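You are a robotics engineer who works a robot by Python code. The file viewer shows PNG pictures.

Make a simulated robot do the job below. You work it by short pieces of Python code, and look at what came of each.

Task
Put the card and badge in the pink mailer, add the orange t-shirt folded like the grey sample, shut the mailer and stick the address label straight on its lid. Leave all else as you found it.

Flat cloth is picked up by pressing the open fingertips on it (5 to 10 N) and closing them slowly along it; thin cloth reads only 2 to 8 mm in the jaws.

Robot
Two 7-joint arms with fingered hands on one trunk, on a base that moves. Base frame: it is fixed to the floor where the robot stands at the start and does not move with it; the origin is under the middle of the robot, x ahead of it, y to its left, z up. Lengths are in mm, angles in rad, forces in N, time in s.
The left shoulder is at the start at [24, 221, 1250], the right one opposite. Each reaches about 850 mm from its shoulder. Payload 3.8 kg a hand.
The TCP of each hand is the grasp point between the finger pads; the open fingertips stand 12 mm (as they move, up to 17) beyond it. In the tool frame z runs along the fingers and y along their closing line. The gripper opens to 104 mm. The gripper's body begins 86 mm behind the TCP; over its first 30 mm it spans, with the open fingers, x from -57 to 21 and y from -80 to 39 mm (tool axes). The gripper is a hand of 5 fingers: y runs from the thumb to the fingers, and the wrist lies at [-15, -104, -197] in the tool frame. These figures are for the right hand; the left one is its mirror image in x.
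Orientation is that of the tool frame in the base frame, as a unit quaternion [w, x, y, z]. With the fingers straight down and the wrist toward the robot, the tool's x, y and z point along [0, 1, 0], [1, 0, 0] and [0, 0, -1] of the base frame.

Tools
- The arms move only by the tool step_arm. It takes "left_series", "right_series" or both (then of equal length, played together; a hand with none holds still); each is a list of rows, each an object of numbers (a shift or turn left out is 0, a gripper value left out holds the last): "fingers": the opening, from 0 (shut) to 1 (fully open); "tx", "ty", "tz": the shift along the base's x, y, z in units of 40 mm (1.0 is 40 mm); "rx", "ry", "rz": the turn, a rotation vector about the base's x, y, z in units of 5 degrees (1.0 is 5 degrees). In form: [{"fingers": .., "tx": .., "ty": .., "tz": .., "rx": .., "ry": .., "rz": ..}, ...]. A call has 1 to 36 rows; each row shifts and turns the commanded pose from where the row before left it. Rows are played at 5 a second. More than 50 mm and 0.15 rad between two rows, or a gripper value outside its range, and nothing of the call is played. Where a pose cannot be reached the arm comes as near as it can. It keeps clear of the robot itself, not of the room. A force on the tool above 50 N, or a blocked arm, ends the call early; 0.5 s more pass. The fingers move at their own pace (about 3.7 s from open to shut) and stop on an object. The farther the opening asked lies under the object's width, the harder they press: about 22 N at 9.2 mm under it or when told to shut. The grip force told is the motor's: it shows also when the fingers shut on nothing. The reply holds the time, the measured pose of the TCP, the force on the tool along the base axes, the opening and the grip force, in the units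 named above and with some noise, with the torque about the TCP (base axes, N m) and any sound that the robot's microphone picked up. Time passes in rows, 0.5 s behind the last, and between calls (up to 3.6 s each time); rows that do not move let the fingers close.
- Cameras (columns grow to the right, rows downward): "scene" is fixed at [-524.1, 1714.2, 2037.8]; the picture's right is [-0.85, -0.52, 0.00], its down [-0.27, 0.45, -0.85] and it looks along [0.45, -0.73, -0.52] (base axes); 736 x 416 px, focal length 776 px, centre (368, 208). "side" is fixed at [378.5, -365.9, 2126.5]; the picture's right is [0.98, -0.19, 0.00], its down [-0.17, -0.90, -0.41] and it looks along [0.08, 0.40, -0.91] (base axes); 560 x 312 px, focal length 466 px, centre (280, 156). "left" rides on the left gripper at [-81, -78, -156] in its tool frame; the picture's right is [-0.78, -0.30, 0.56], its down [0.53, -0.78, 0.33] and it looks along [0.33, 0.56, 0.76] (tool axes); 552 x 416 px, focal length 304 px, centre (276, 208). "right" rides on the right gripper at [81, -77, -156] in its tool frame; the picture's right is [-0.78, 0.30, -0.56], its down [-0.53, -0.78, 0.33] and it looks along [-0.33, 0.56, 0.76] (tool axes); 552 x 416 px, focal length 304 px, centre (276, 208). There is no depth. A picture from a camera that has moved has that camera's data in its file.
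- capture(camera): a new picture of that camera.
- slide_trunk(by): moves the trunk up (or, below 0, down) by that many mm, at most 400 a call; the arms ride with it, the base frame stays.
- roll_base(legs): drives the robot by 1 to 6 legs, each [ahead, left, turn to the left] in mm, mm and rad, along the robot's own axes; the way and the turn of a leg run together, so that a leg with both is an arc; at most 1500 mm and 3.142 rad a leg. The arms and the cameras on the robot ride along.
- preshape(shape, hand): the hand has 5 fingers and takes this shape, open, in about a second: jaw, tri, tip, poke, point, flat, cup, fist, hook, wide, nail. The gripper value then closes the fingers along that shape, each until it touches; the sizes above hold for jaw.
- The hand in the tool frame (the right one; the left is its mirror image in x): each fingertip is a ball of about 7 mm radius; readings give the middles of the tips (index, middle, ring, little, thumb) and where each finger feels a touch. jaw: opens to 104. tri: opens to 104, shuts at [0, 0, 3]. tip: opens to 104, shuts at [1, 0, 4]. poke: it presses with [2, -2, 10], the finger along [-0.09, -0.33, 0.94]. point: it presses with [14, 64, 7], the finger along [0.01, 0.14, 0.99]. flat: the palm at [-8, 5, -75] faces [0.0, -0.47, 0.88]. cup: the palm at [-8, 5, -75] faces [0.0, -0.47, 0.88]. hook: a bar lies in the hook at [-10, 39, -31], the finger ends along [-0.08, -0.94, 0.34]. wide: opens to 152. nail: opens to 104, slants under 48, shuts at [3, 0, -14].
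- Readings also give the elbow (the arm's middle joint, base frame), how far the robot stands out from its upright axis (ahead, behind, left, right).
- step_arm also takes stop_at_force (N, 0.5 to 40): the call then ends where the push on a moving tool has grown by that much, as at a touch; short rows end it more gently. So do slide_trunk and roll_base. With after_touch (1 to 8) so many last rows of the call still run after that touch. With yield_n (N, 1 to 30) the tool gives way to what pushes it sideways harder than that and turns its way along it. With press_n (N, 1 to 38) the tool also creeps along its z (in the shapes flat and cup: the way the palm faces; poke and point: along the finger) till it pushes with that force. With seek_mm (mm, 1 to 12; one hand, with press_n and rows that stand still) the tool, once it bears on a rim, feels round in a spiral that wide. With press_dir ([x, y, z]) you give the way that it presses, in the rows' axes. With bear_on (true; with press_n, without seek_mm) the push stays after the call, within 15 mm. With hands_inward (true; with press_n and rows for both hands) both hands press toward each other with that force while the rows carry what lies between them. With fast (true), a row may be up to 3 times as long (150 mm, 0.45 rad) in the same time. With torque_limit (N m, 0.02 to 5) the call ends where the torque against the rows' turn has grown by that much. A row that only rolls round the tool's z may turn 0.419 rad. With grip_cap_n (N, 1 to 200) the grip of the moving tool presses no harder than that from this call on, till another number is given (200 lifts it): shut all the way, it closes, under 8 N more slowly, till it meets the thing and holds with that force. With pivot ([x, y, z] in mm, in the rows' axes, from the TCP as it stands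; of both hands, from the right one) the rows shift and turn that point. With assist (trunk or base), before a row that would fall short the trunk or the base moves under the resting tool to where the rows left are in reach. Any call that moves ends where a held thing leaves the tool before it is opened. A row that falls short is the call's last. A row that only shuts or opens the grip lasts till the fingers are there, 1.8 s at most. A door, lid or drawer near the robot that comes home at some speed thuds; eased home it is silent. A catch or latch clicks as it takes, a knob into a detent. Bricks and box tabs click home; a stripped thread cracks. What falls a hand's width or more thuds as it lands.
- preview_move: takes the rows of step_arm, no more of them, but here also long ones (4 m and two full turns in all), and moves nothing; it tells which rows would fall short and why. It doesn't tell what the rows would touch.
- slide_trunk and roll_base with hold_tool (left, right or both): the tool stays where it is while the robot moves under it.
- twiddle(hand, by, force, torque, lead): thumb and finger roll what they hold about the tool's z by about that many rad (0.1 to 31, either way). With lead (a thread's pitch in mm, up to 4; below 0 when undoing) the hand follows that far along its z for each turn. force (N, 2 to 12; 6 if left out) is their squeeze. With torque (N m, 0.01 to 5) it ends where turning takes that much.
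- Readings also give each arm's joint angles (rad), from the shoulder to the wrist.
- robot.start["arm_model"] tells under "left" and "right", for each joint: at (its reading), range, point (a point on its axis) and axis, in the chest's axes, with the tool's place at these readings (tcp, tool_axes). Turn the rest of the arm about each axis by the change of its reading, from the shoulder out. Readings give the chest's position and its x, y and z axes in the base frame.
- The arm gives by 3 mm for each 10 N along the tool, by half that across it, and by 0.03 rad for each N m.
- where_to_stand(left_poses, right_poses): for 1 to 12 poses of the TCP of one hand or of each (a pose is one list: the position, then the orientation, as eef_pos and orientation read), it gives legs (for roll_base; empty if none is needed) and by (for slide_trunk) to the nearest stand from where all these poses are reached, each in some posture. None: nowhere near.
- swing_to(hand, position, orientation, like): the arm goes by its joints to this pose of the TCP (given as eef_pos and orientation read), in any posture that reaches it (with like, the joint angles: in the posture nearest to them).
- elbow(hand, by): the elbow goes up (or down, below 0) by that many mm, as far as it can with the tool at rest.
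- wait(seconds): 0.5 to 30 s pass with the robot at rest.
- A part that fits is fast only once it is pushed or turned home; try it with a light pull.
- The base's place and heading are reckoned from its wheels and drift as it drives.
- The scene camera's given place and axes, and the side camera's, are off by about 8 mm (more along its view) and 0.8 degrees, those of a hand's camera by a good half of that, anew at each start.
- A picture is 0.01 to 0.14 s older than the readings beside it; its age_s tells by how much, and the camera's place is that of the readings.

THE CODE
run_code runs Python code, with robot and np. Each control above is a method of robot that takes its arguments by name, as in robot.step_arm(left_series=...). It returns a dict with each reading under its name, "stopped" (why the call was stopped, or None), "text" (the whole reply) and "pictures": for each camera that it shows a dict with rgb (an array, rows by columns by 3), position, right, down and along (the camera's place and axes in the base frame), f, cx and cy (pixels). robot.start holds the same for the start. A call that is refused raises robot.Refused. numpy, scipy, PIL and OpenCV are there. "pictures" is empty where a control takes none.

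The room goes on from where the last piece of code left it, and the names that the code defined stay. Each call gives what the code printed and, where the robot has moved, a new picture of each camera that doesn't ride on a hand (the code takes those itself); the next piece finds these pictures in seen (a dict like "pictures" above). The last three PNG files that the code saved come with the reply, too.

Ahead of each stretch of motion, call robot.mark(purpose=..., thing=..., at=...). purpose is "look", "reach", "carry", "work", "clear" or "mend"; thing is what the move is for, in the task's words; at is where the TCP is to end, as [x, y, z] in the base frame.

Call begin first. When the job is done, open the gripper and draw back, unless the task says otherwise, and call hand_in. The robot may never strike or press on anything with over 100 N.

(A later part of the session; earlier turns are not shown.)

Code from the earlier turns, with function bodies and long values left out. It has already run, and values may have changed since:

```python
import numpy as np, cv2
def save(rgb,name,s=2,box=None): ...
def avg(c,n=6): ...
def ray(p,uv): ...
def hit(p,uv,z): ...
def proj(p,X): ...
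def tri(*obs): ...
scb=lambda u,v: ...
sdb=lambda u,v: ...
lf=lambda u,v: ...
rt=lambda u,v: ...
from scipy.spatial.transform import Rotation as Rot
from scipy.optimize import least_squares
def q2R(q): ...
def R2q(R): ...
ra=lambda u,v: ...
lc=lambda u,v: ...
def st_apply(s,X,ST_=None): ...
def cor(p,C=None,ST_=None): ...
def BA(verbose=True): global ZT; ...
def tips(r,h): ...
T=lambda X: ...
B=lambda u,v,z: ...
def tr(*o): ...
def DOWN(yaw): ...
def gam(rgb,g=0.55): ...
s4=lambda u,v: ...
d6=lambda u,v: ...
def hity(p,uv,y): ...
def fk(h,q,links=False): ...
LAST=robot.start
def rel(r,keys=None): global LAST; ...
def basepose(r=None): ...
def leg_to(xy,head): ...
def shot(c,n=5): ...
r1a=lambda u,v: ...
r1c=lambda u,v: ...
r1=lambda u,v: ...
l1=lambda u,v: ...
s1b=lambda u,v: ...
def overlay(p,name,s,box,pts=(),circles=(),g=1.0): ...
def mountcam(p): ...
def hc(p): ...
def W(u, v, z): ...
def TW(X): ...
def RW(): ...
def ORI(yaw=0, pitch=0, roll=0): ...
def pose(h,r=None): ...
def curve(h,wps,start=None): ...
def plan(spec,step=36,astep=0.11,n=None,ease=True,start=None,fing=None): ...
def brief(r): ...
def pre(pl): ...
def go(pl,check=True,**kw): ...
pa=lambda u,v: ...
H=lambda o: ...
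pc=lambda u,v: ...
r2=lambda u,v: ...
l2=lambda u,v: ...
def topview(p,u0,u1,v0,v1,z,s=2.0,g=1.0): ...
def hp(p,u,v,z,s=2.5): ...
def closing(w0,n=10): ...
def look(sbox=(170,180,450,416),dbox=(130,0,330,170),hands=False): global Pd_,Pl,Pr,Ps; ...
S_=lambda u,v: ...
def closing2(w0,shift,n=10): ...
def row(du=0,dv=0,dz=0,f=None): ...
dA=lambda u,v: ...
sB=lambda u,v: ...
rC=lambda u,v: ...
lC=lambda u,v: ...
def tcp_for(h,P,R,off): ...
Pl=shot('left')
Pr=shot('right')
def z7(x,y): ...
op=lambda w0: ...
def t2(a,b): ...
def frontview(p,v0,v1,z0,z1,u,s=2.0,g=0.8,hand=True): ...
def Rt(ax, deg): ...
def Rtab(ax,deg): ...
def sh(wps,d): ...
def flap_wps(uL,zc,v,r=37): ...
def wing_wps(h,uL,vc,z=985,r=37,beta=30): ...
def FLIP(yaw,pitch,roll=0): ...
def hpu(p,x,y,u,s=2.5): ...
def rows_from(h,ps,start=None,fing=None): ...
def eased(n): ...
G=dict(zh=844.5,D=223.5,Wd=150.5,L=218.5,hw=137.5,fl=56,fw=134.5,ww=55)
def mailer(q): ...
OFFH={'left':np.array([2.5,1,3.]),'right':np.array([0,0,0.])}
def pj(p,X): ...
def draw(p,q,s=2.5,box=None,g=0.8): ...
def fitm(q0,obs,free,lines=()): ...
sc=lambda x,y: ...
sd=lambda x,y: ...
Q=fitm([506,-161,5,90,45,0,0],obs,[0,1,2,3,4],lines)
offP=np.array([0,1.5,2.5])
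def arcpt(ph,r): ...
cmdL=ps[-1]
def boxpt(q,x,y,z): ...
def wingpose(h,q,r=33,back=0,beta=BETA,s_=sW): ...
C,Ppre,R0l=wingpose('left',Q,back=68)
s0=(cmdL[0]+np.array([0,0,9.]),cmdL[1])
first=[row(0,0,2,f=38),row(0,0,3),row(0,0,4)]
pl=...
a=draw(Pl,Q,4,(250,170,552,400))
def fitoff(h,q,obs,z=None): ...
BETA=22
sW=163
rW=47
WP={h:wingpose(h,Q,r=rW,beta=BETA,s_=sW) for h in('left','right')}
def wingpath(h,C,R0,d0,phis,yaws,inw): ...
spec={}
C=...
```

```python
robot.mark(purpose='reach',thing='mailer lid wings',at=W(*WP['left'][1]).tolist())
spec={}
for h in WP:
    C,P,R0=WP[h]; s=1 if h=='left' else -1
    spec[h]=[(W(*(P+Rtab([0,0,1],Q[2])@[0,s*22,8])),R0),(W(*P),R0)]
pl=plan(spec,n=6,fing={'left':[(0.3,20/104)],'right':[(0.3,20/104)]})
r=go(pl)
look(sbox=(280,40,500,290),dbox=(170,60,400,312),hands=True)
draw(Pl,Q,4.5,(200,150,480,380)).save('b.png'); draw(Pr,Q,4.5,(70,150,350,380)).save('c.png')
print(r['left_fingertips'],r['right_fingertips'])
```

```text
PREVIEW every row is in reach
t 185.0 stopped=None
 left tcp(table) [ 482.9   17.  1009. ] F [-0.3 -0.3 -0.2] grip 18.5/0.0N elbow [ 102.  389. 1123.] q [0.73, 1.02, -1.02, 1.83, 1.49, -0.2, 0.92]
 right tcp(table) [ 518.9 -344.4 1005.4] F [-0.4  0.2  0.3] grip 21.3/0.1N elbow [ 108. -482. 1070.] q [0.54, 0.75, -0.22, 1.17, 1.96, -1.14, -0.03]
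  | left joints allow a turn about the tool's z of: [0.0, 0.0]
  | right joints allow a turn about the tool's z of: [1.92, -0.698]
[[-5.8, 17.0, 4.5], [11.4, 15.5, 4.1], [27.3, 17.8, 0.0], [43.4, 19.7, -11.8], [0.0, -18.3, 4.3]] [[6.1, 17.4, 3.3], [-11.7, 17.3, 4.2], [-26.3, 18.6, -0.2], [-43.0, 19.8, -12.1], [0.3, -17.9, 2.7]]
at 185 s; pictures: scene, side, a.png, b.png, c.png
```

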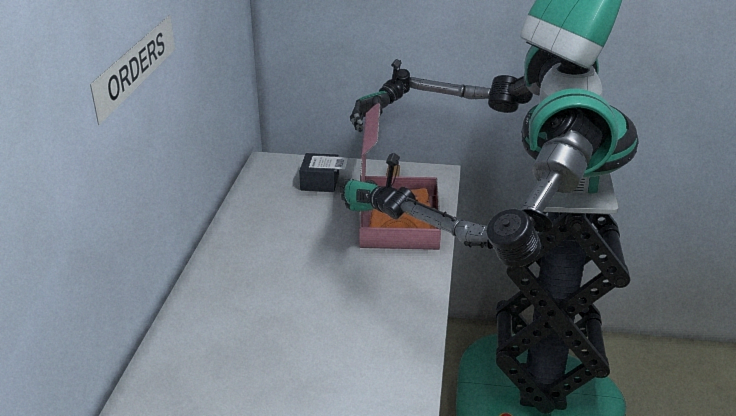

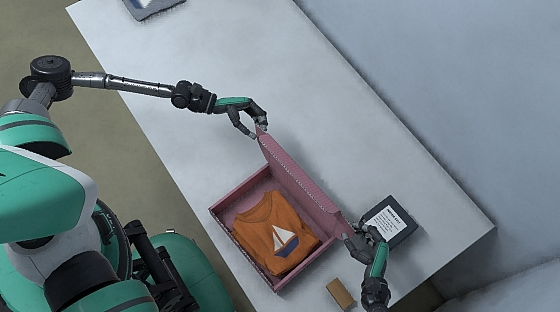

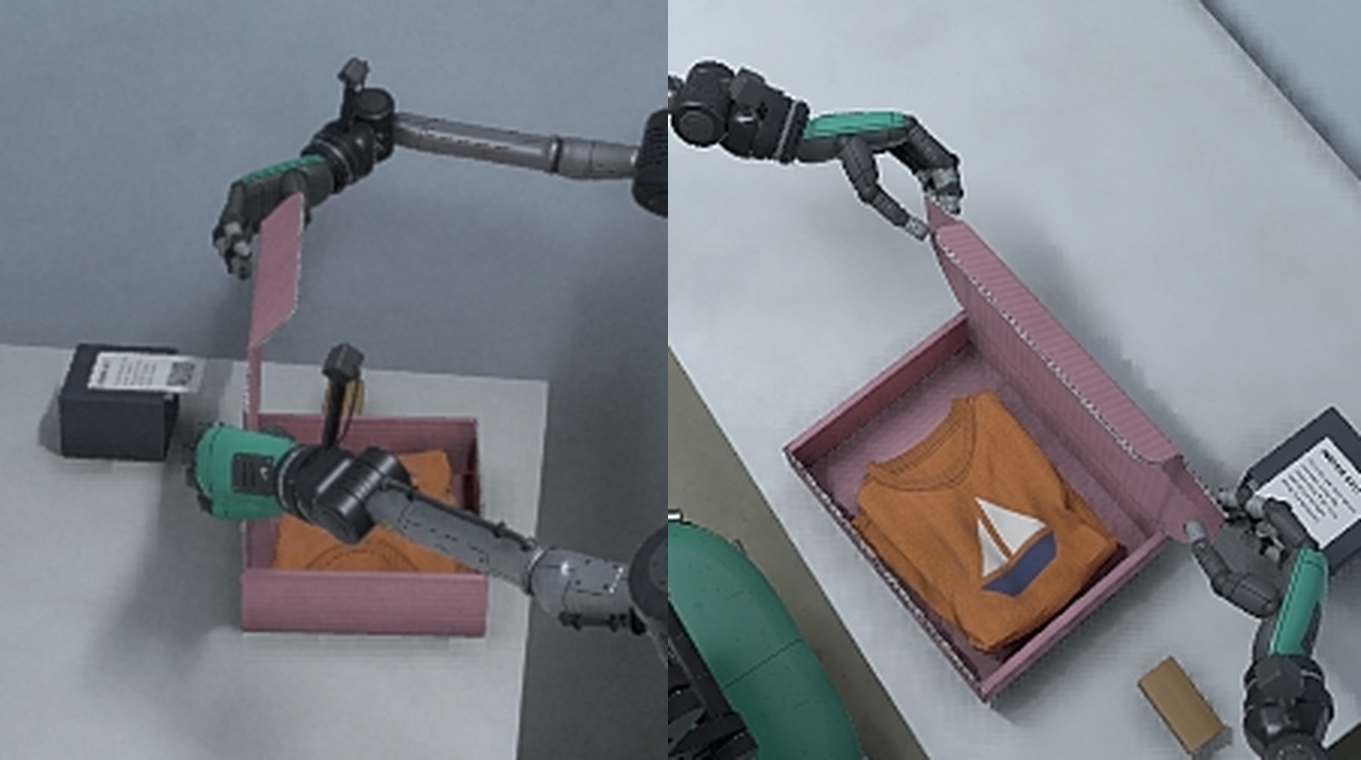

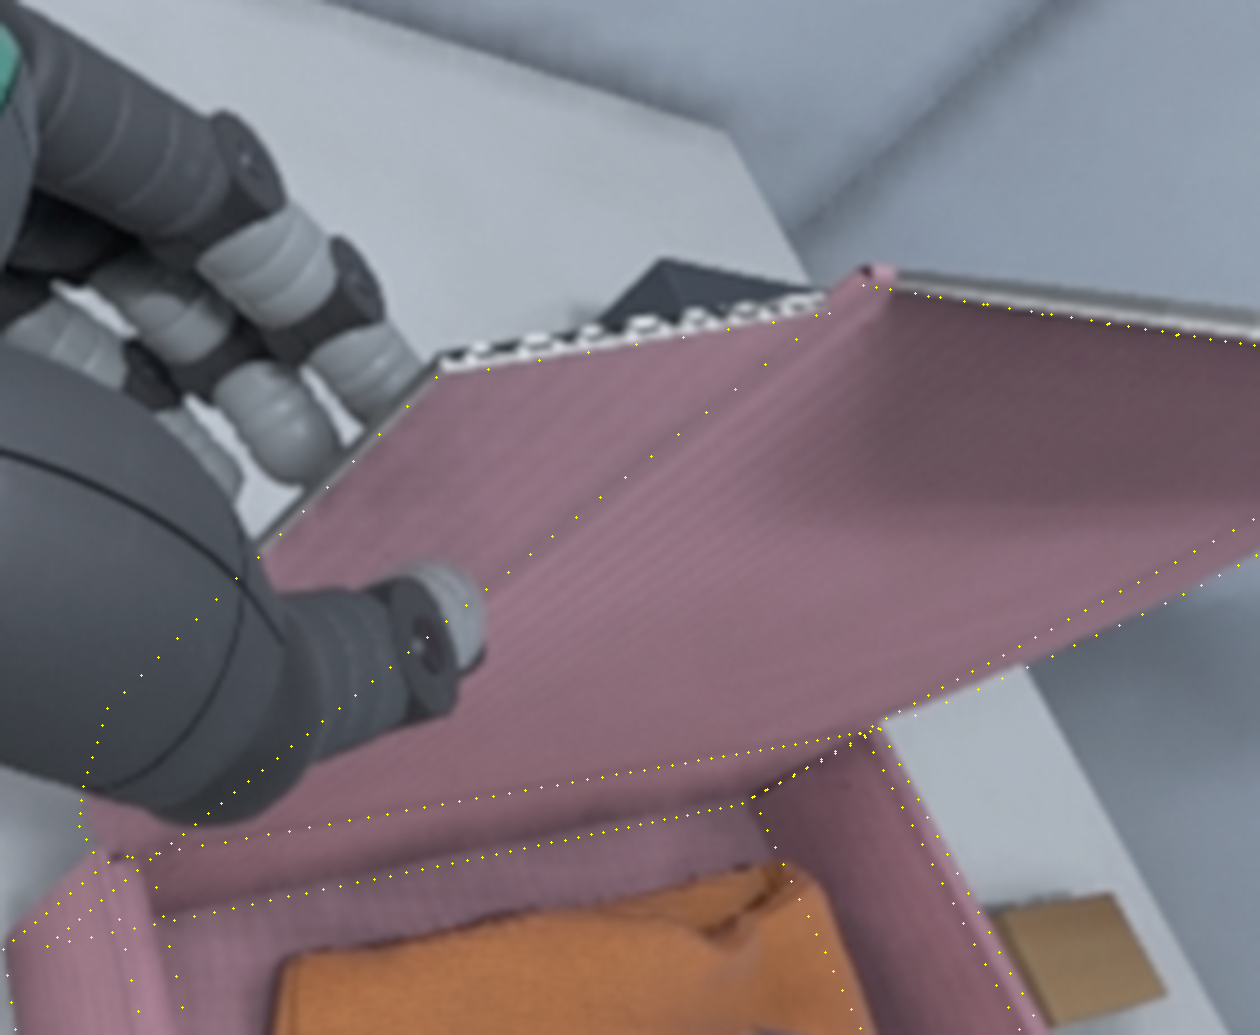

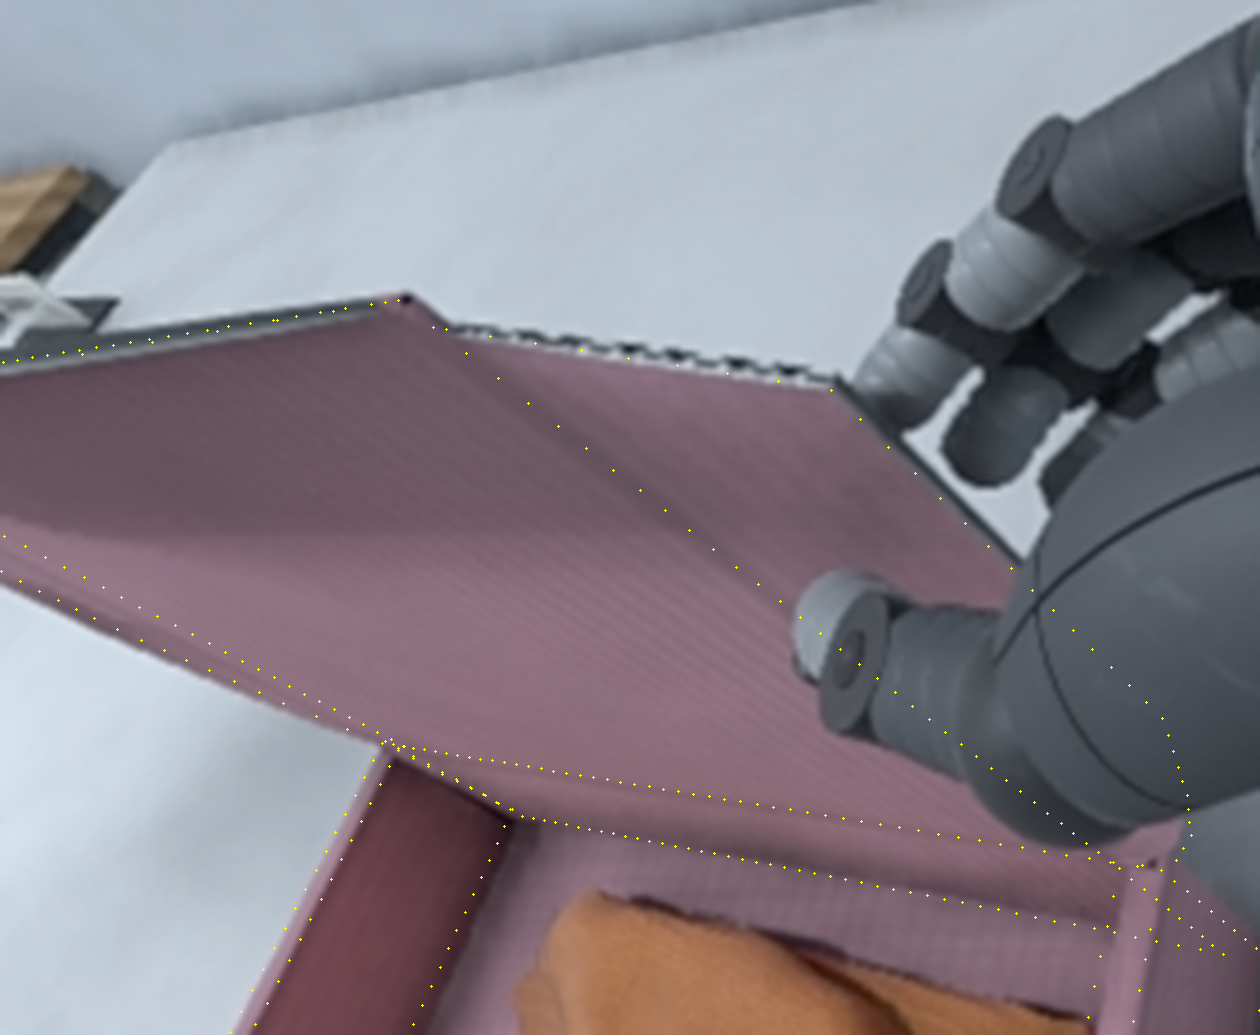

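```python
robot.mark(purpose='work',thing='mailer lid wings',at=W(*(WP['left'][0]+[-44,12,0])).tolist())
Rb=Rtab([0,0,1],Q[2]); ser={}; CMD={}
fs=eased(9)
for h in WP:
    C,P,R0=WP[h]; s=1 if h=='left' else -1
    Pp=P+Rb@[0,-s*1.0,0]; d0=Pp-C+RW().T@R0@offP*np.array([1,1,0])   # pinch centre from the crease
    zoff=(RW().T@R0@offP)[2]
    ps=[(W(*Pp),R0)]*4
    for f in fs:
        R=Rt([0,0,1],s*40*f**0.8)@R0; c=C+Rtab([0,0,1],s*70*f)@d0+Rb@[0,-s*4*min(1,f*2.5),0]+[0,0,zoff]
        ps.append((W(*c)-R@offP,R))
    ser[h+'_series']=rows_from(h,ps,fing={0:8,1:0})+[{}]; CMD[h]=ps[-1]
r=go(ser); print(r['left_fingertips'],r['right_fingertips']); print([TW(CMD[h][0]) for h in CMD])
look(sbox=(280,40,500,290),dbox=(170,60,400,312),hands=True)
Q[5]=Q[6]=70
draw(Pl,Q).save('b.png'); draw(Pr,Q).save('c.png')
```

```text
PREVIEW every row is in reach
t 189.1 stopped=None
 left tcp(table) [ 444.   -11.3 1009.8] F [-1.7 11.9  0. ] grip 1.0/22.2N elbow [-31. 202. 960.] q [-0.08, 0.21, -0.47, 2.21, -0.48, -0.87, 1.91]
 right tcp(table) [ 473.  -321.9 1008.4] F [  0.9 -11.8   2.9] grip 0.0/21.8N elbow [ -41. -486. 1033.] q [-0.18, 0.73, 0.06, 2.06, 0.71, -0.48, 1.35]
  | left_touch: [[-5.1, 3.9, 5.0], [6.8, 4.5, 10.3], [25.8, -3.0, 0.8], -, [0.0, -3.0, -2.6]]
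  | right_touch: [[1.7, 3.7, 6.5], [-8.8, 4.2, 10.7], [-25.9, -4.7, 2.3], -, [-0.3, -4.1, -3.2]]
  | left joints allow a turn about the tool's z of: [5.585, -0.698]
  | right joints allow a turn about the tool's z of: [2.443, -5.934]
[[-4.3, 8.0, 3.5], [11.1, 6.4, 3.1], [27.0, 1.7, -0.9], [42.5, 3.2, -12.0], [-1.7, -5.1, 1.8]] [[1.3, 6.8, 4.5], [-11.4, 6.7, 4.5], [-27.9, 0.6, 1.3], [-43.1, 2.6, -11.6], [0.7, -5.8, 1.5]]
[array([ 443.6,  -20.2, 1009.7]), array([ 472.4, -315.5, 1006.2])]
at 189 s; pictures: scene, side, a.png, b.png, c.png
```

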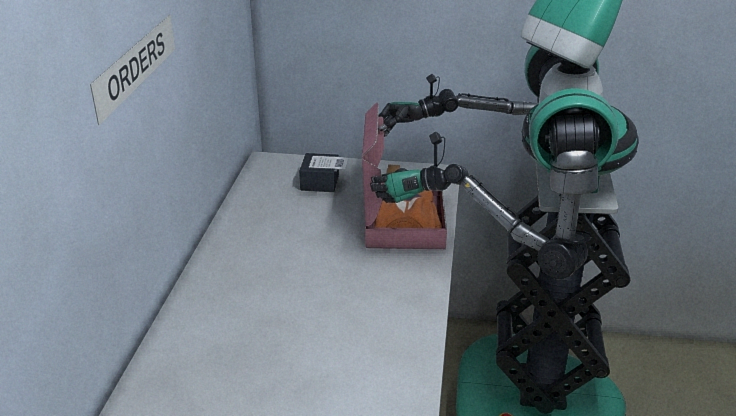

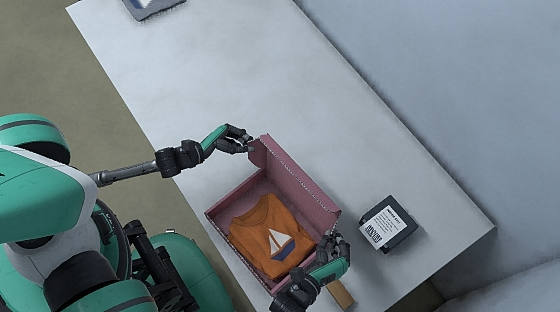

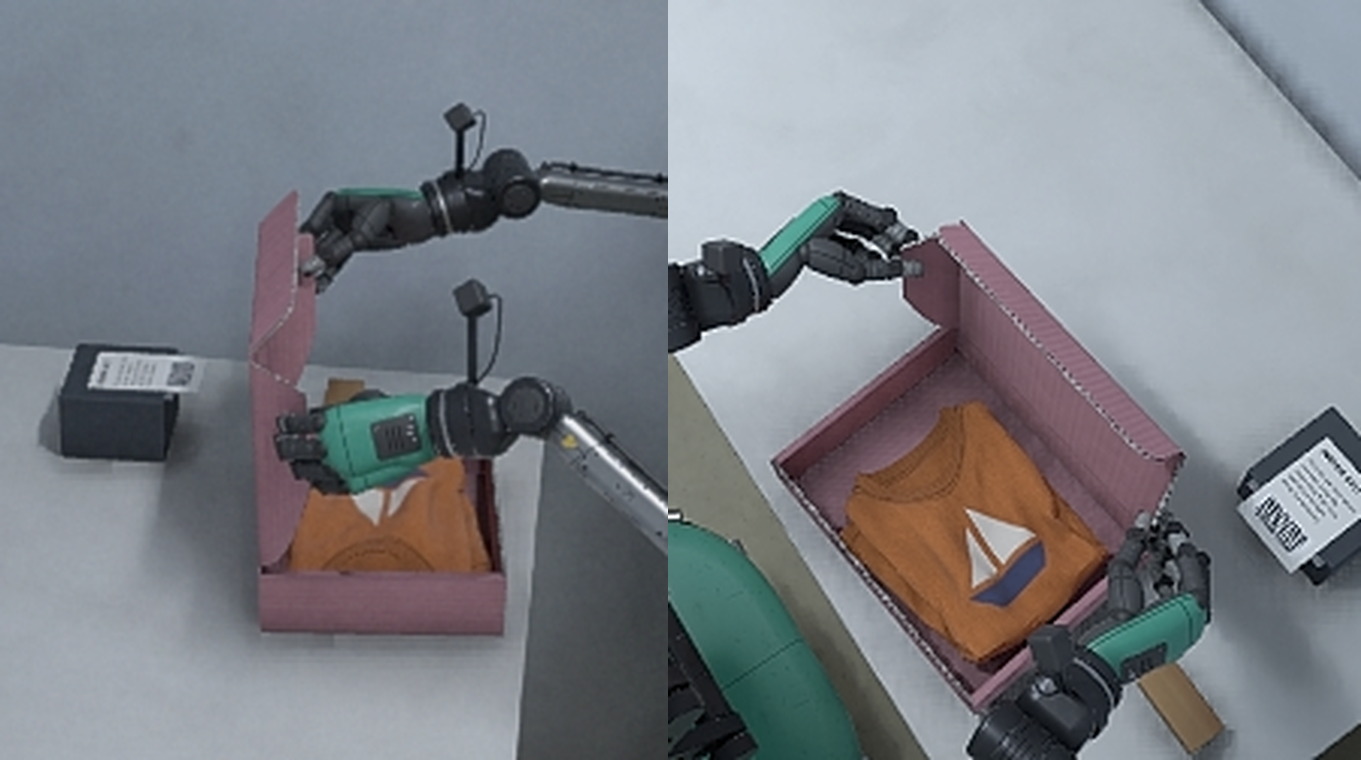

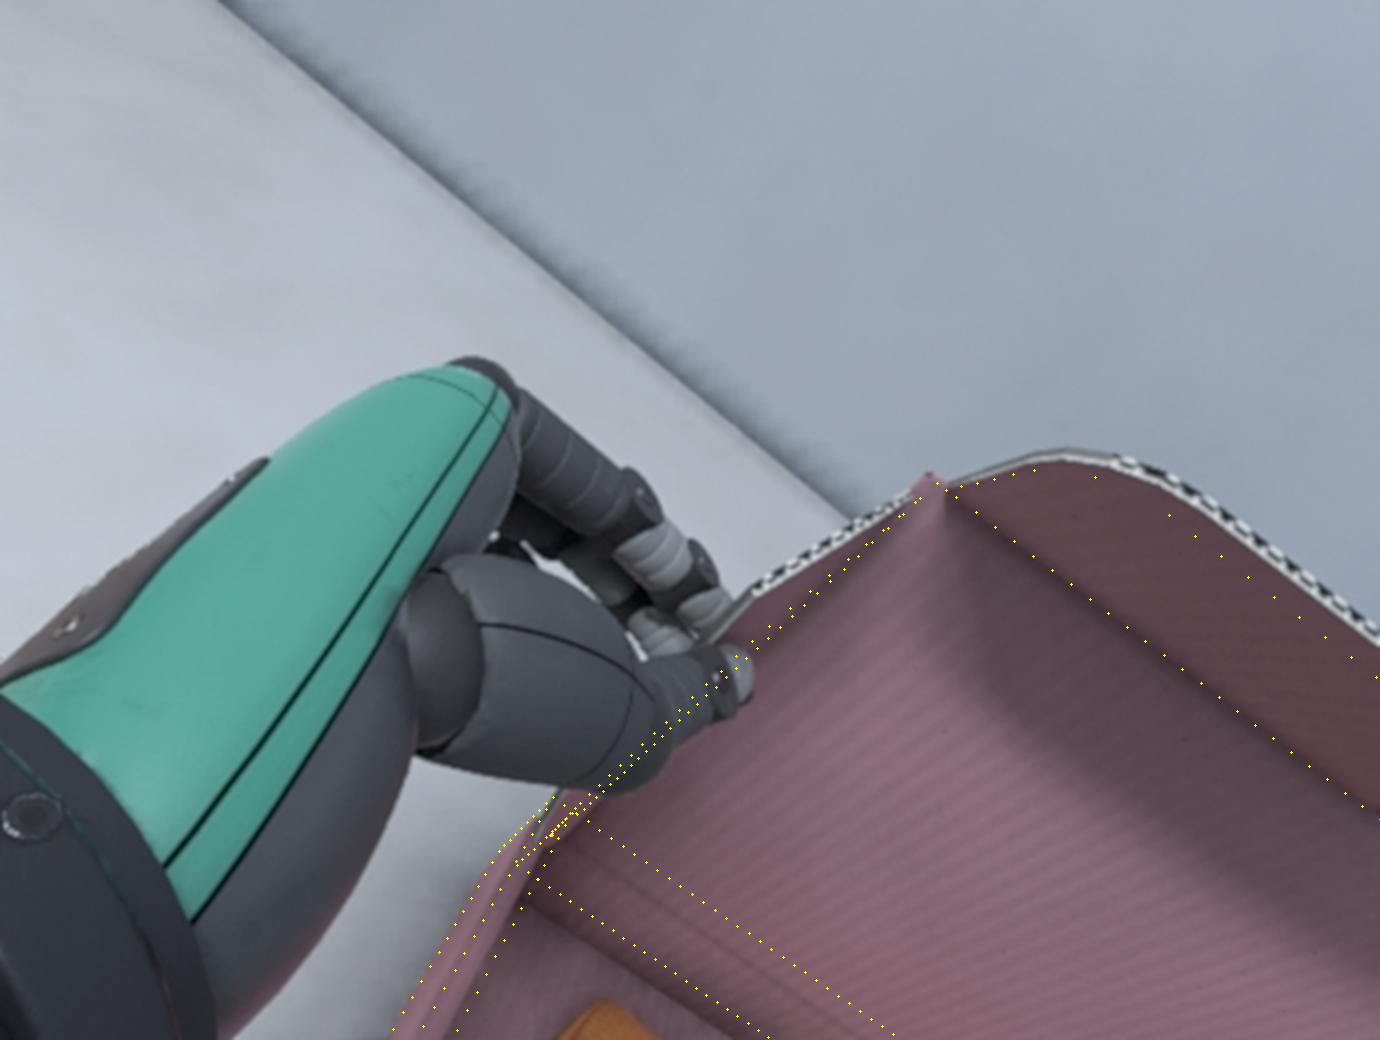

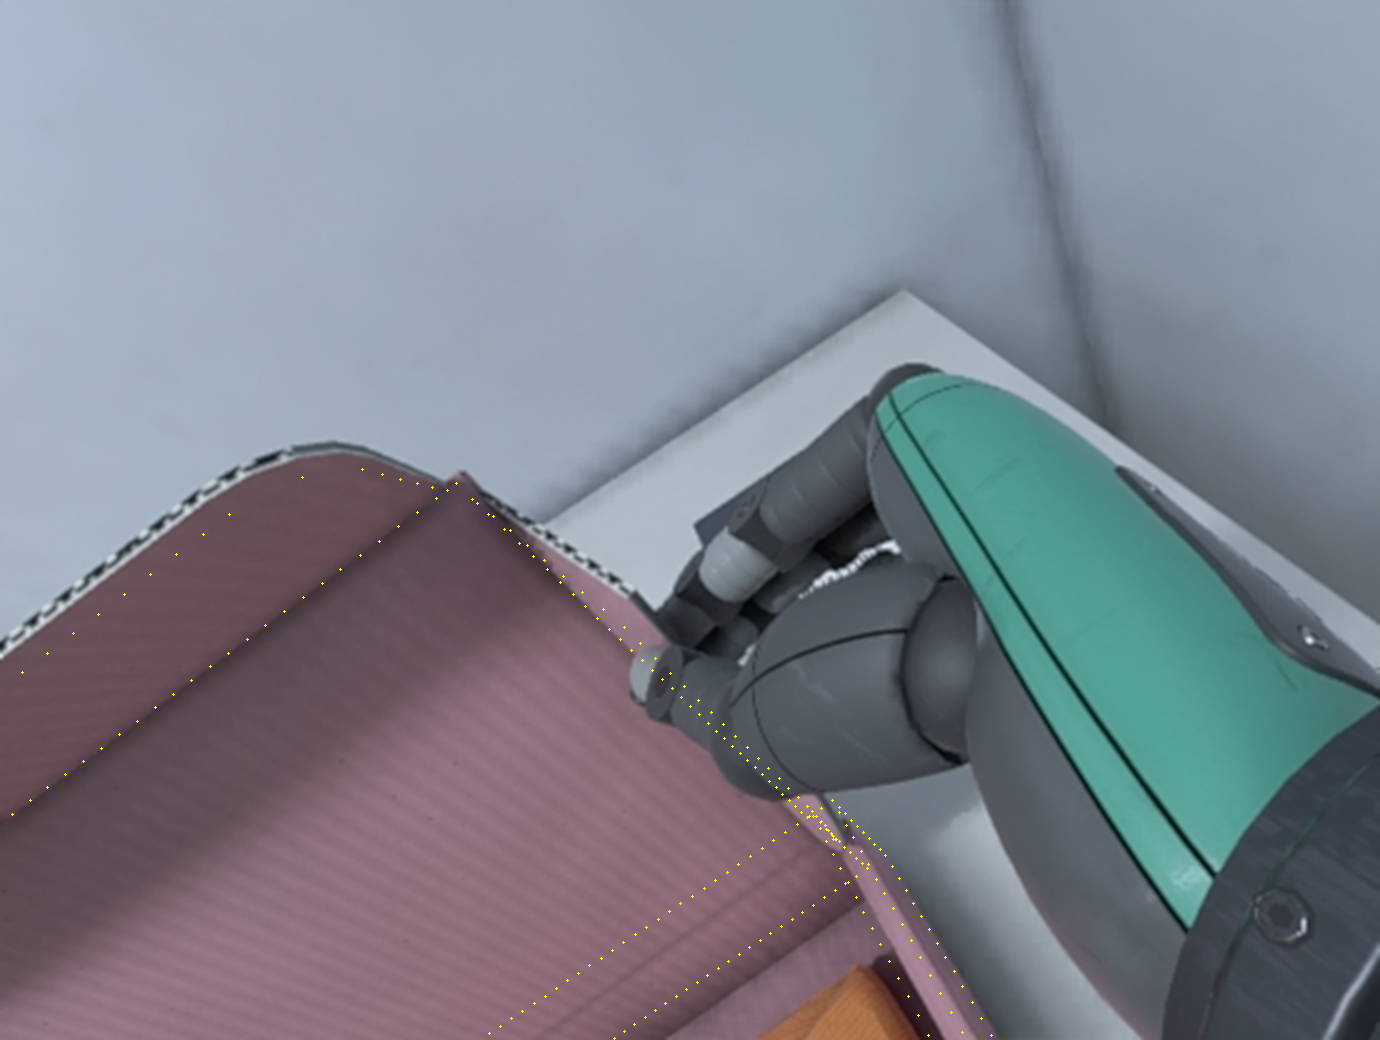

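```python
obs=[(Pl,'cL',(928,484),2.5),(Pl,'wL1',(755,600),2.5),(Pl,'FLf',(522,900),2.5),(Pr,'cR',(460,481),2.5),(Pr,'wR1',(630,597),2.5),(Pr,'FRf',(864,900),2.5),
     (Ps,'NLt',sc(505,574),1),(Ps,'NLb',sc(503,635),1),(Ps,'FLb',sc(260,632),1),(Pd_,'NLt',sd(772,461),1),(Pd_,'wL1',sd(903,252),1),(Pd_,'cL',sd(961,223),1),(Pd_,'cR',sd(1184,455),1)]
lines=[(Pl,('fL3','fR3'),(1300,587),2.5),(Pr,('fL3','fR3'),(100,583),2.5),(Pl,('cL','cR'),(1300,762),2.5),(Pr,('cL','cR'),(100,752),2.5),(Pl,('hL','hR'),(800,993),2.5),(Pr,('hL','hR'),(600,990),2.5)]
Q=fitm(Q,obs,[0,1,2,3,4,5,6],lines)
draw(Pl,Q).save('b.png'); draw(Pr,Q).save('c.png'); draw(Pd_,Q,5,(190,100,380,312)).save('a.png')
for h in CMD:
    s=1 if h=='left' else -1; tp=np.array([TW(t) for t in tips(LAST,h)])-OFFH[h]; C=wingpose(h,Q,s_=sW)[0]-OFFH[h]
    print(h,((tp-C)@Rtab([0,0,1],Q[2])*[1,s,1]).round(1).tolist())
```

```text
q [ 488.7 -162.1    6.6   92.5   42.9   63.9   63.7] res [  0.7   0.4  -0.9   2.3 -11.   -3.2  -2.3   0.6   0.2   0.1   5.1  -4.9   0.4   1.4  -0.6   0.   -0.1  -0.2   0.4  -0.   -0.8  -1.    1.7  -0.7   3.1   1.
  -0.5   0.5   0.2   0.5  -3.7  -0.3]
left [[-26.1, 22.5, 2.9], [-31.3, 26.3, -11.2], [-41.1, 30.7, -24.4], [-50.3, 44.0, -34.6], [-37.8, 16.0, 1.1]]
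right [[-34.8, 21.6, 1.9], [-38.0, 25.2, -9.8], [-48.6, 28.0, -23.9], [-58.9, 42.6, -33.1], [-46.2, 15.4, 2.4]]
at 189 s; pictures: b.png, c.png, a.png
```

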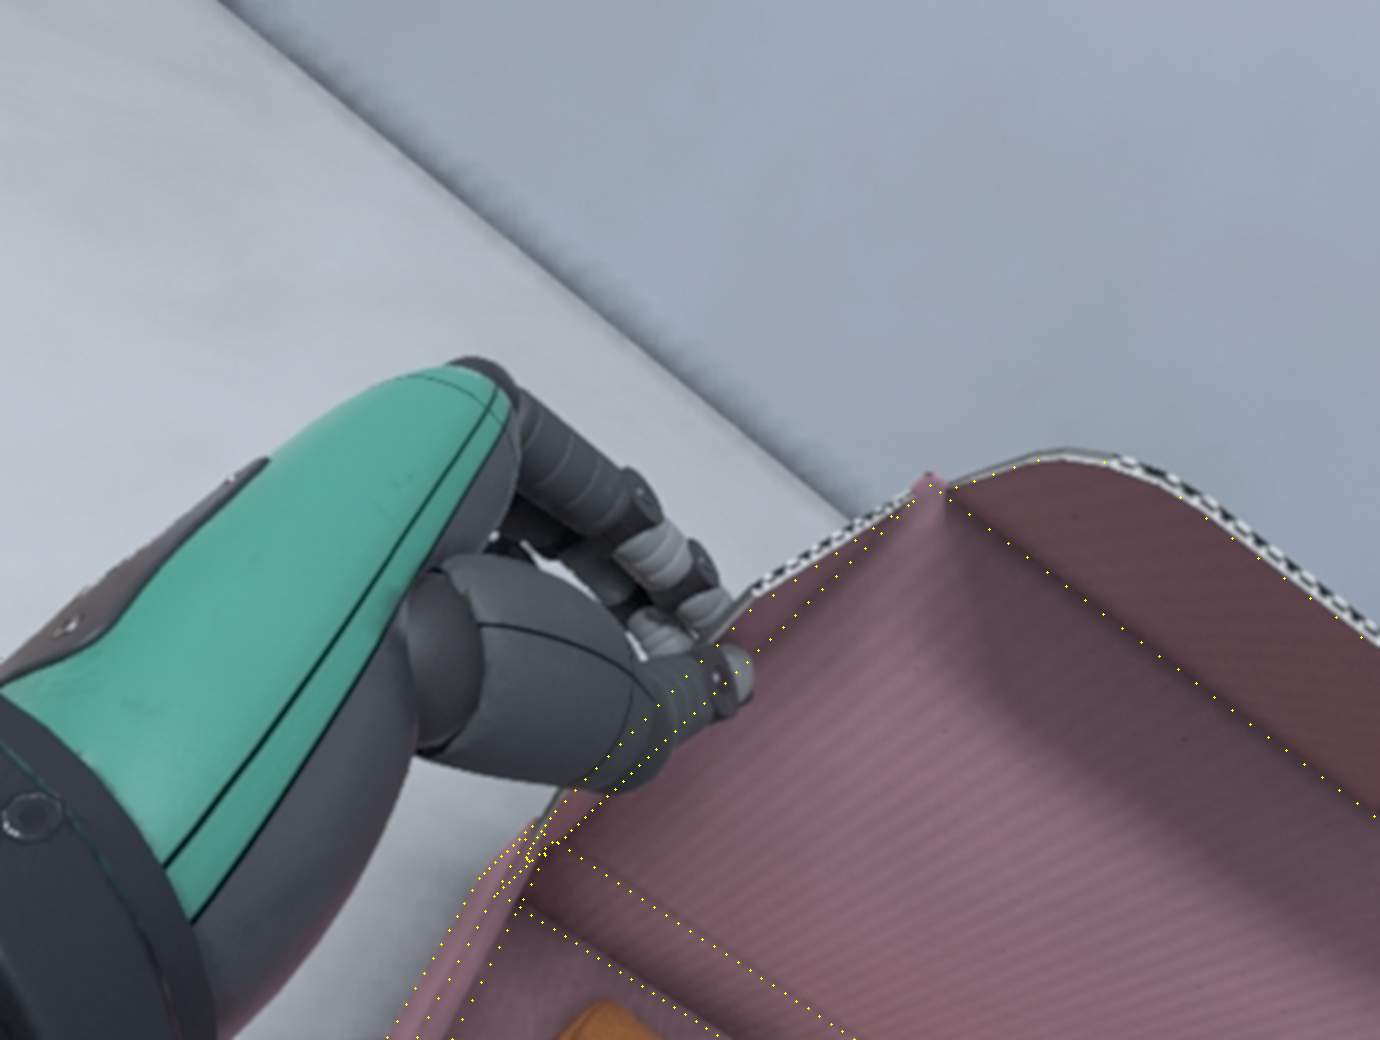

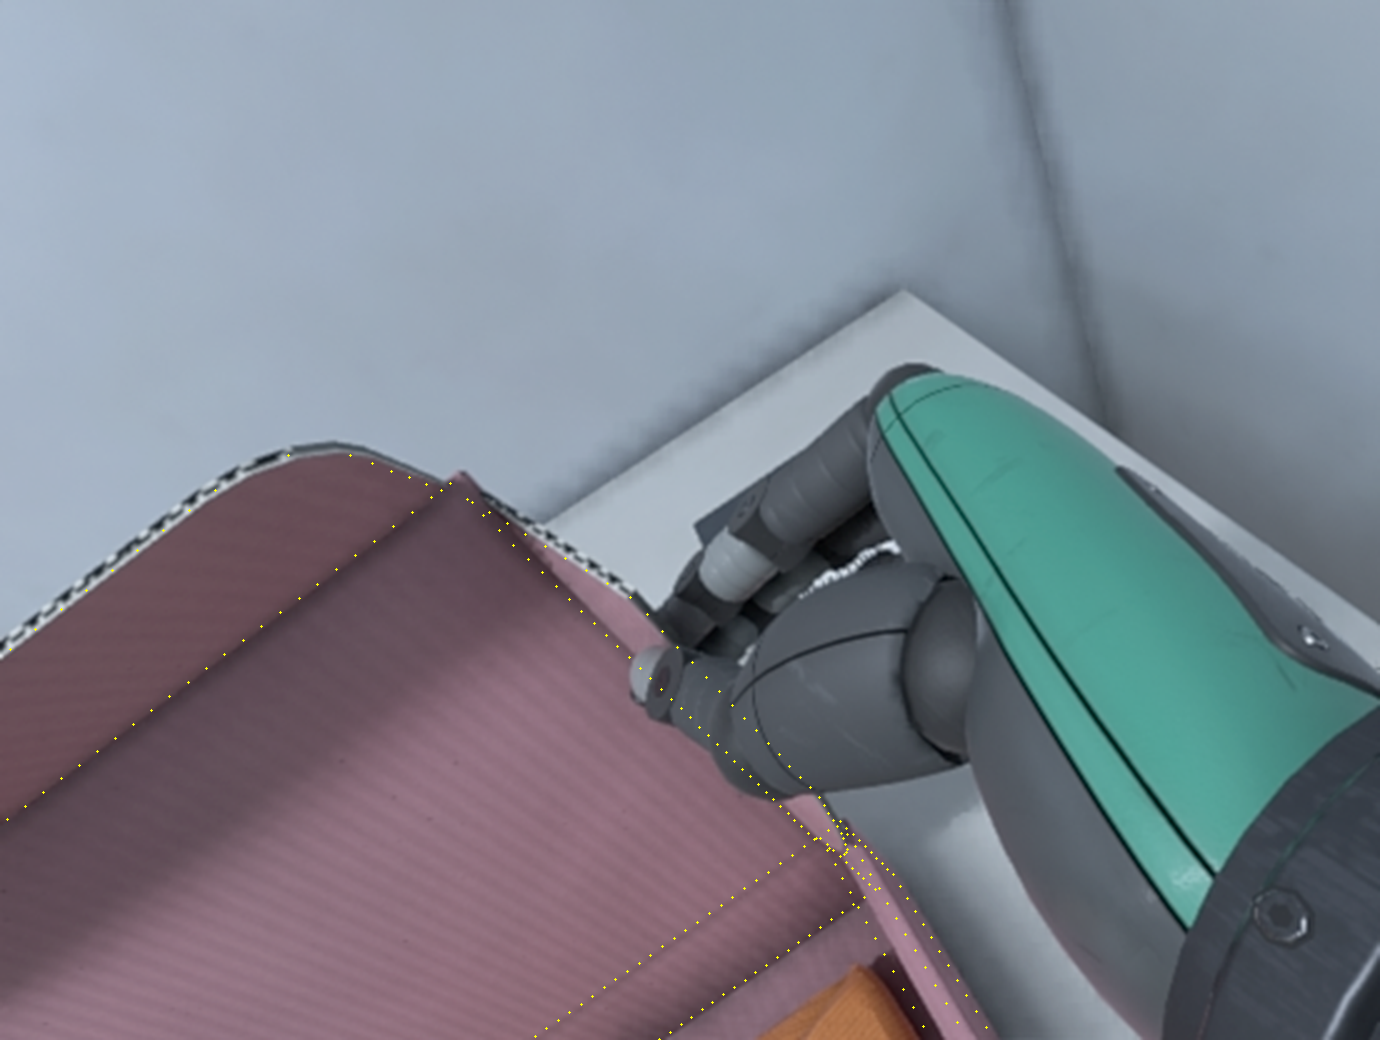

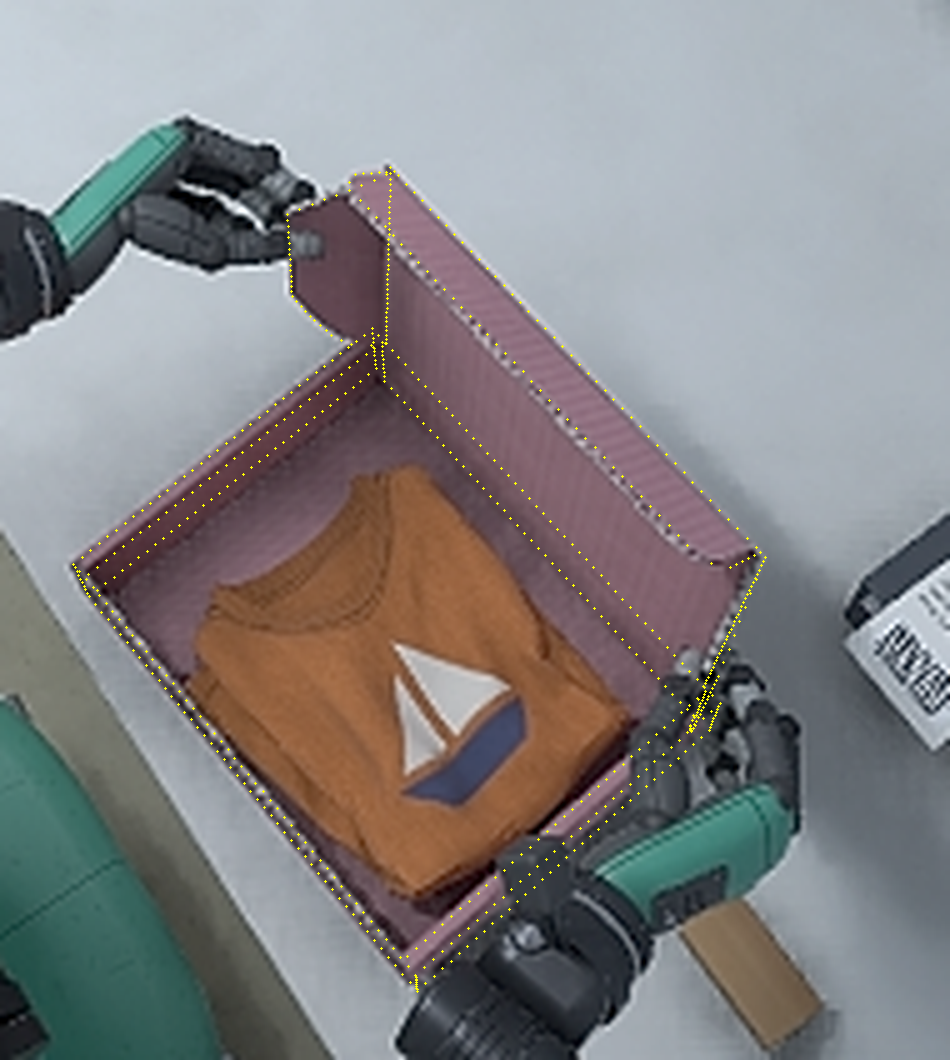

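```python
def fitall(q0,obs,free,lines=(),sig=3.0,verbose=True):
    q0=np.array(q0,float); o0=np.r_[OFFH['left'],OFFH['right']]; pr=np.array([1.5,-1,2.5,0.5,0.5,-1]); nf=len(free)
    def res(x):
        q=q0.copy(); q[free]=x[:nf]; OFFH['left']=x[nf:nf+3]; OFFH['right']=x[nf+3:]; P=mailer(q); r=[]
        wt=lambda p,z:(z/p['f']/(0.4+z/400) if p['cam'] in('left','right') else z/p['f']/1.8)
        for p,n,uv,s in obs:
            a,z=pj(p,P[n]); r+=list((a-np.array(uv)/s)*wt(p,z))
        for p,(n1,n2),uv,s in lines:
            a,z=pj(p,P[n1]*.6+P[n2]*.4); b,z2=pj(p,P[n1]*.4+P[n2]*.6); d=(b-a)/np.linalg.norm(b-a); w=np.array(uv)/s-a; r.append((d[0]*w[1]-d[1]*w[0])*wt(p,(z+z2)/2))
        return np.r_[r,(x[:nf]-q0[free])*0.02,(x[nf:]-pr)/sig]
    sol=least_squares(res,np.r_[q0[free],o0],loss='soft_l1',f_scale=1.5); res(sol.x); q=q0.copy(); q[free]=sol.x[:nf]
    print('q',q.round(1),'off',OFFH['left'].round(1),OFFH['right'].round(1))
    if verbose: print('res',np.round(sol.fun[:-nf-6],1))
    return q
Q=fitall(Q,obs,[0,1,2,3,4,5,6],lines)
def tiprel(q,s_=sW):
    for h in('left','right'):
        s=1 if h=='left' else -1; tp=np.array([TW(t) for t in tips(LAST,h)])-OFFH[h]-boxpt(q,0,s*G['hw'],G['zh']); tp=tp@Rtab([0,0,1],q[2]); t=np.radians(q[3])
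        print(h,'(s,w,out)',np.c_[-tp[:,0]*np.cos(t)+tp[:,2]*np.sin(t),-tp[:,0]*np.sin(t)-tp[:,2]*np.cos(t),s*tp[:,1]].round(1).tolist())
tiprel(Q)
for h in CMD: print(h,'defl',TW(pose(h)[0])-TW(CMD[h][0]),np.degrees(RW().T@Rot.from_matrix(pose(h)[1]@CMD[h][1].T).as_rotvec()),(RW().T@np.array(LAST[h+'_moment'])).round(2).tolist())
draw(Pl,Q).save('b.png'); draw(Pr,Q).save('c.png')
```

```text
q [ 488.2 -162.1    6.6   92.7   42.2   63.    64. ] off [ 4.8 -4.6  0.7] [ 2.   1.3 -2.6]
res [ 1.1  0.1 -0.1  0.7 -6.6 -4.3 -1.8  0.9  0.3  0.2  3.9 -4.1  0.7  1.1 -0.2 -0.   0.3 -0.2  0.1  0.3 -0.8 -1.2  1.4 -0.5  2.6  0.8 -0.3  0.3  0.8 -0.1 -0.6
 -0.1]
left (s,w,out) [[166.1, 29.4, 24.0], [151.7, 33.9, 27.8], [138.0, 43.1, 32.2], [127.5, 51.8, 45.6], [163.7, 41.0, 17.6]]
right (s,w,out) [[164.6, 35.2, 21.6], [152.7, 37.8, 25.2], [138.1, 47.7, 28.1], [128.5, 57.6, 42.7], [164.5, 46.6, 15.4]]
left defl [0.4 9.  0.1] [ 0.3 -0.   1.3] [0.1, -0.05, 0.38]
right defl [ 0.6 -6.4  2.2] [-0.6 -0.4 -0.9] [-0.23, -0.08, -0.29]
at 189 s; pictures: b.png, c.png
```

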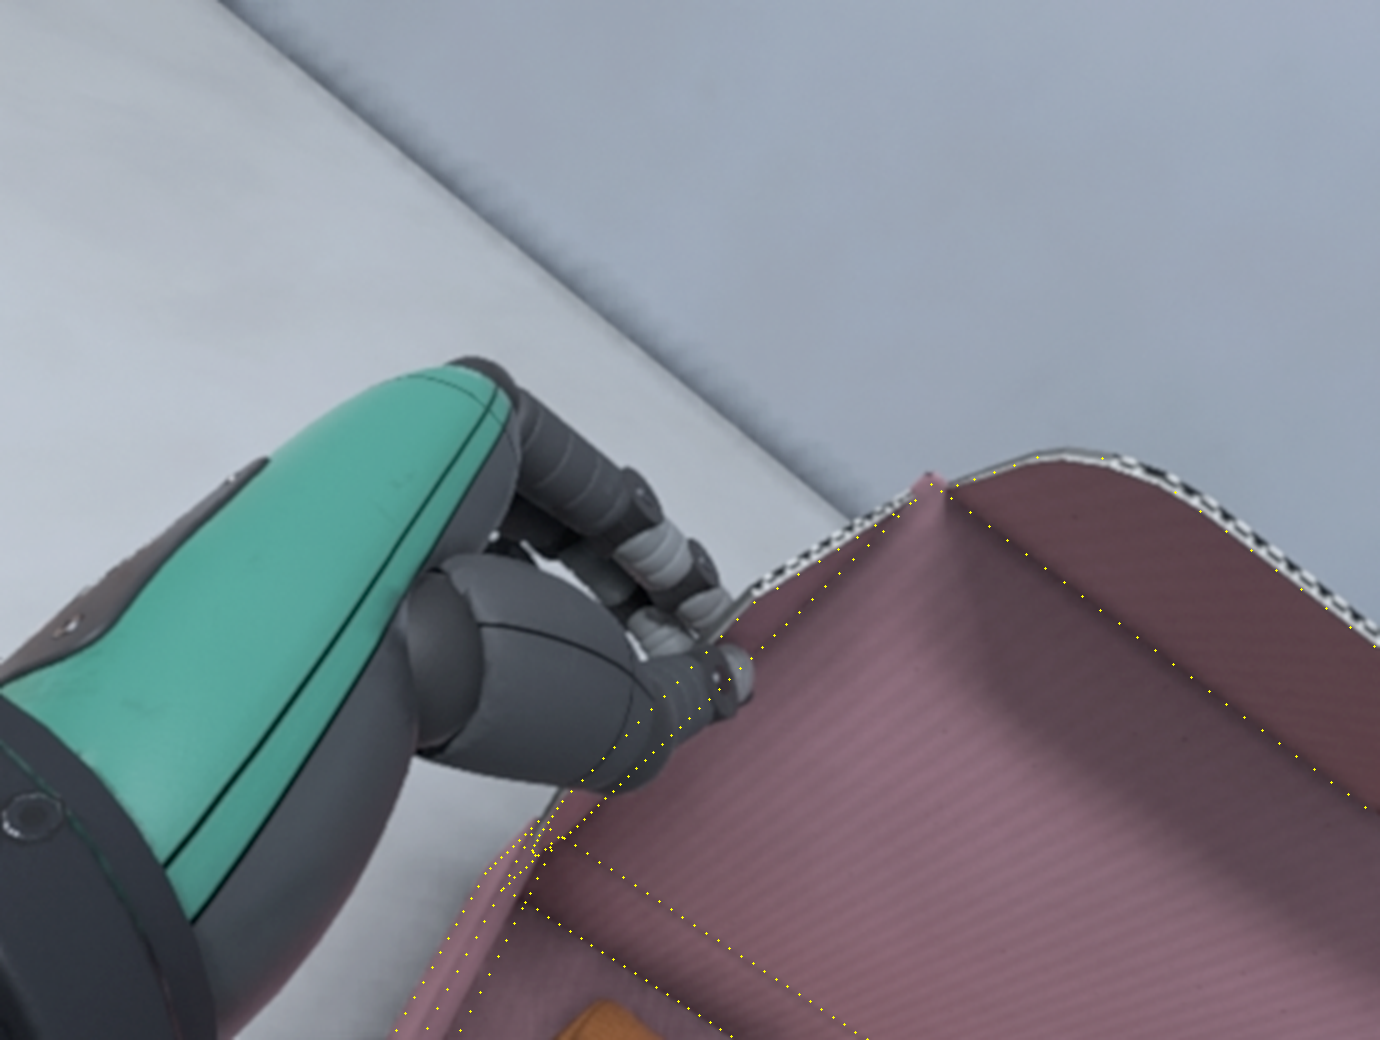

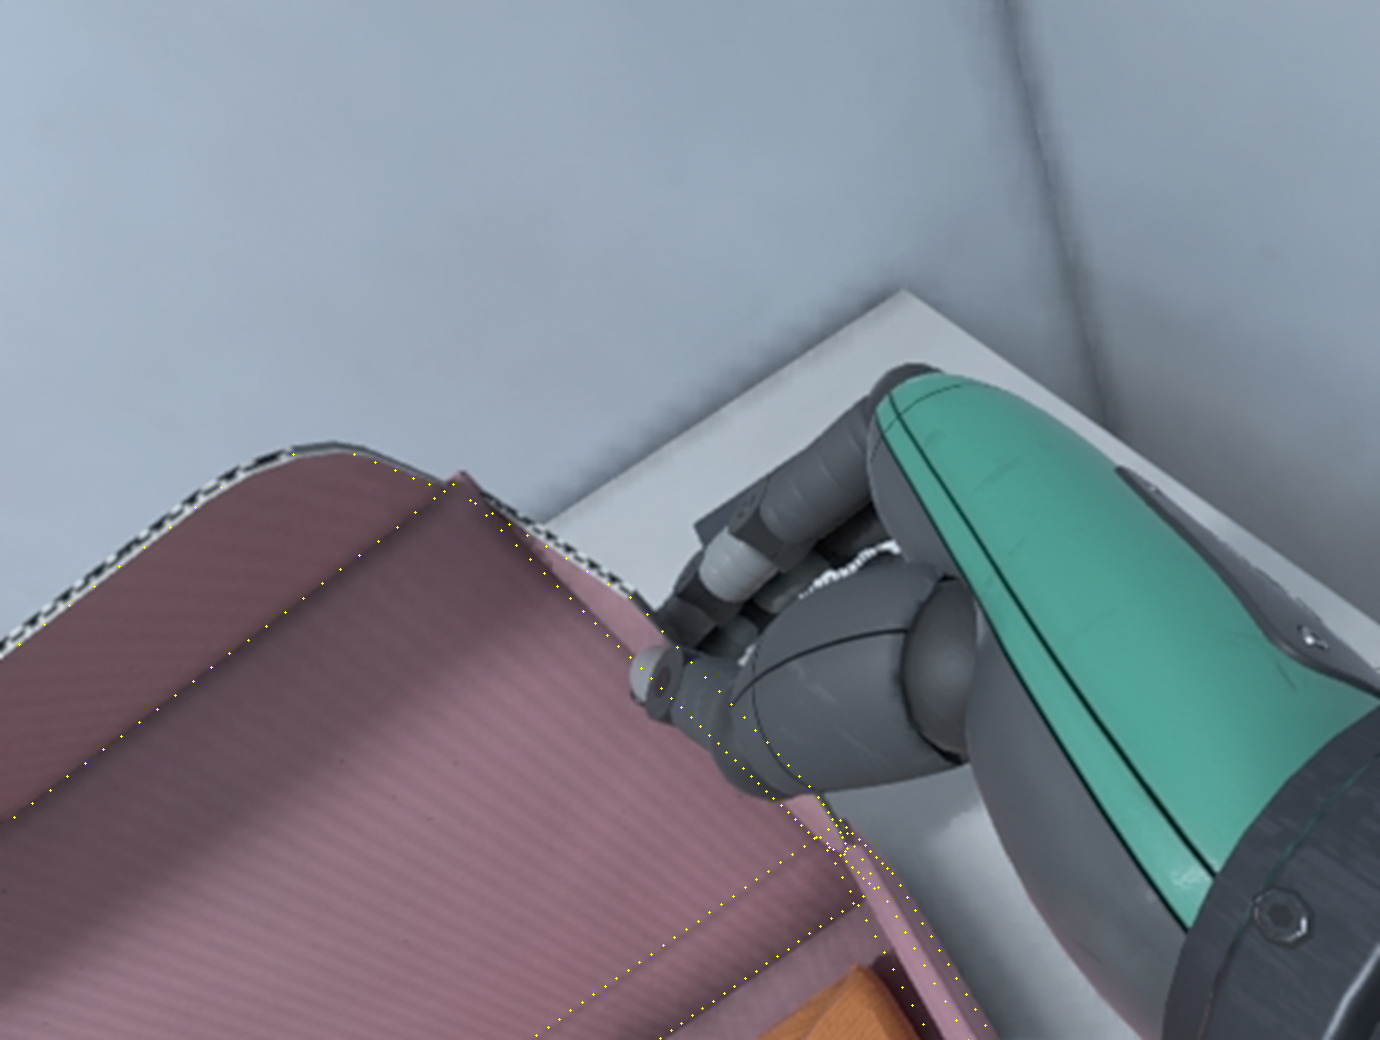

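```python
Rb=Rtab([0,0,1],Q[2]); ser={}
def idx(h,y): return np.array([-5.5 if h=='left' else 5.5,y,3.8])
for h in CMD:
    s=1 if h=='left' else -1; p0,R0=CMD[h]; I0=TW(p0+R0@idx(h,8)); ps=[]
    yaws=[0,0,0,0,-2,-7,-14,-22,-30,-36,-38]; inw=[0,0.5,1.5,2.5,4,6,8.5,11,13,14.3,14.8]
    for k,(ya,i) in enumerate(zip(yaws,inw)):
        R=Rt([0,0,1],s*ya)@R0; y=8+min(13,2.8*(k+1)-1.5)
        ps.append((W(*(I0+Rb@[0,-s*i,0]))-R@idx(h,y),R))
    ser[h+'_series']=rows_from(h,ps,start=CMD[h],fing={0:28})+[{}]; CMD[h]=ps[-1]
robot.mark(purpose='work',thing='mailer lid wings',at=CMD['left'][0].tolist())
r=go(ser); print(r['left_fingertips'],r['right_fingertips'])
for h in CMD: print(h,'defl',TW(pose(h)[0])-TW(CMD[h][0]))
look(sbox=(280,40,500,290),dbox=(170,60,400,312),hands=True)
Q[5]=Q[6]=94; Q[3]=92
draw(Pl,Q).save('b.png'); draw(Pr,Q).save('c.png')
```

```text
PREVIEW every row is in reach
t 192.3 stopped=None
 left tcp(table) [ 434.1  -28.9 1009.7] F [-0.6  3.   0.2] grip 28.7/0.0N elbow [  66.  371. 1074.] q [0.4, 0.91, -0.75, 2.05, 0.69, -0.36, 1.55]
 right tcp(table) [ 460.4 -309.9 1006.7] F [-0.  -3.3  0. ] grip 29.4/0.0N elbow [  37. -515. 1073.] q [0.21, 0.91, -0.16, 1.58, 2.06, -0.89, 0.07]
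  | left_touch: [[-9.7, 20.3, 12.7], -, -, -, -]
  | right_touch: [[10.1, 19.4, 12.2], -, -, -, -]
  | left joints allow a turn about the tool's z of: [6.283, -2.443]
  | right joints allow a turn about the tool's z of: [2.443, -1.396]
[[-6.3, 21.3, 3.4], [10.9, 21.1, 3.6], [28.1, 20.7, 0.1], [43.3, 23.6, -11.6], [0.0, -22.2, 3.0]] [[6.1, 19.9, 2.6], [-11.6, 20.4, 4.7], [-27.8, 21.1, 0.8], [-43.3, 23.7, -11.9], [-0.4, -21.6, 3.3]]
left defl [ 0.7  1.5 -0. ]
right defl [ 0.6 -2.3  0.5]
at 192 s; pictures: scene, side, a.png, b.png, c.png
```

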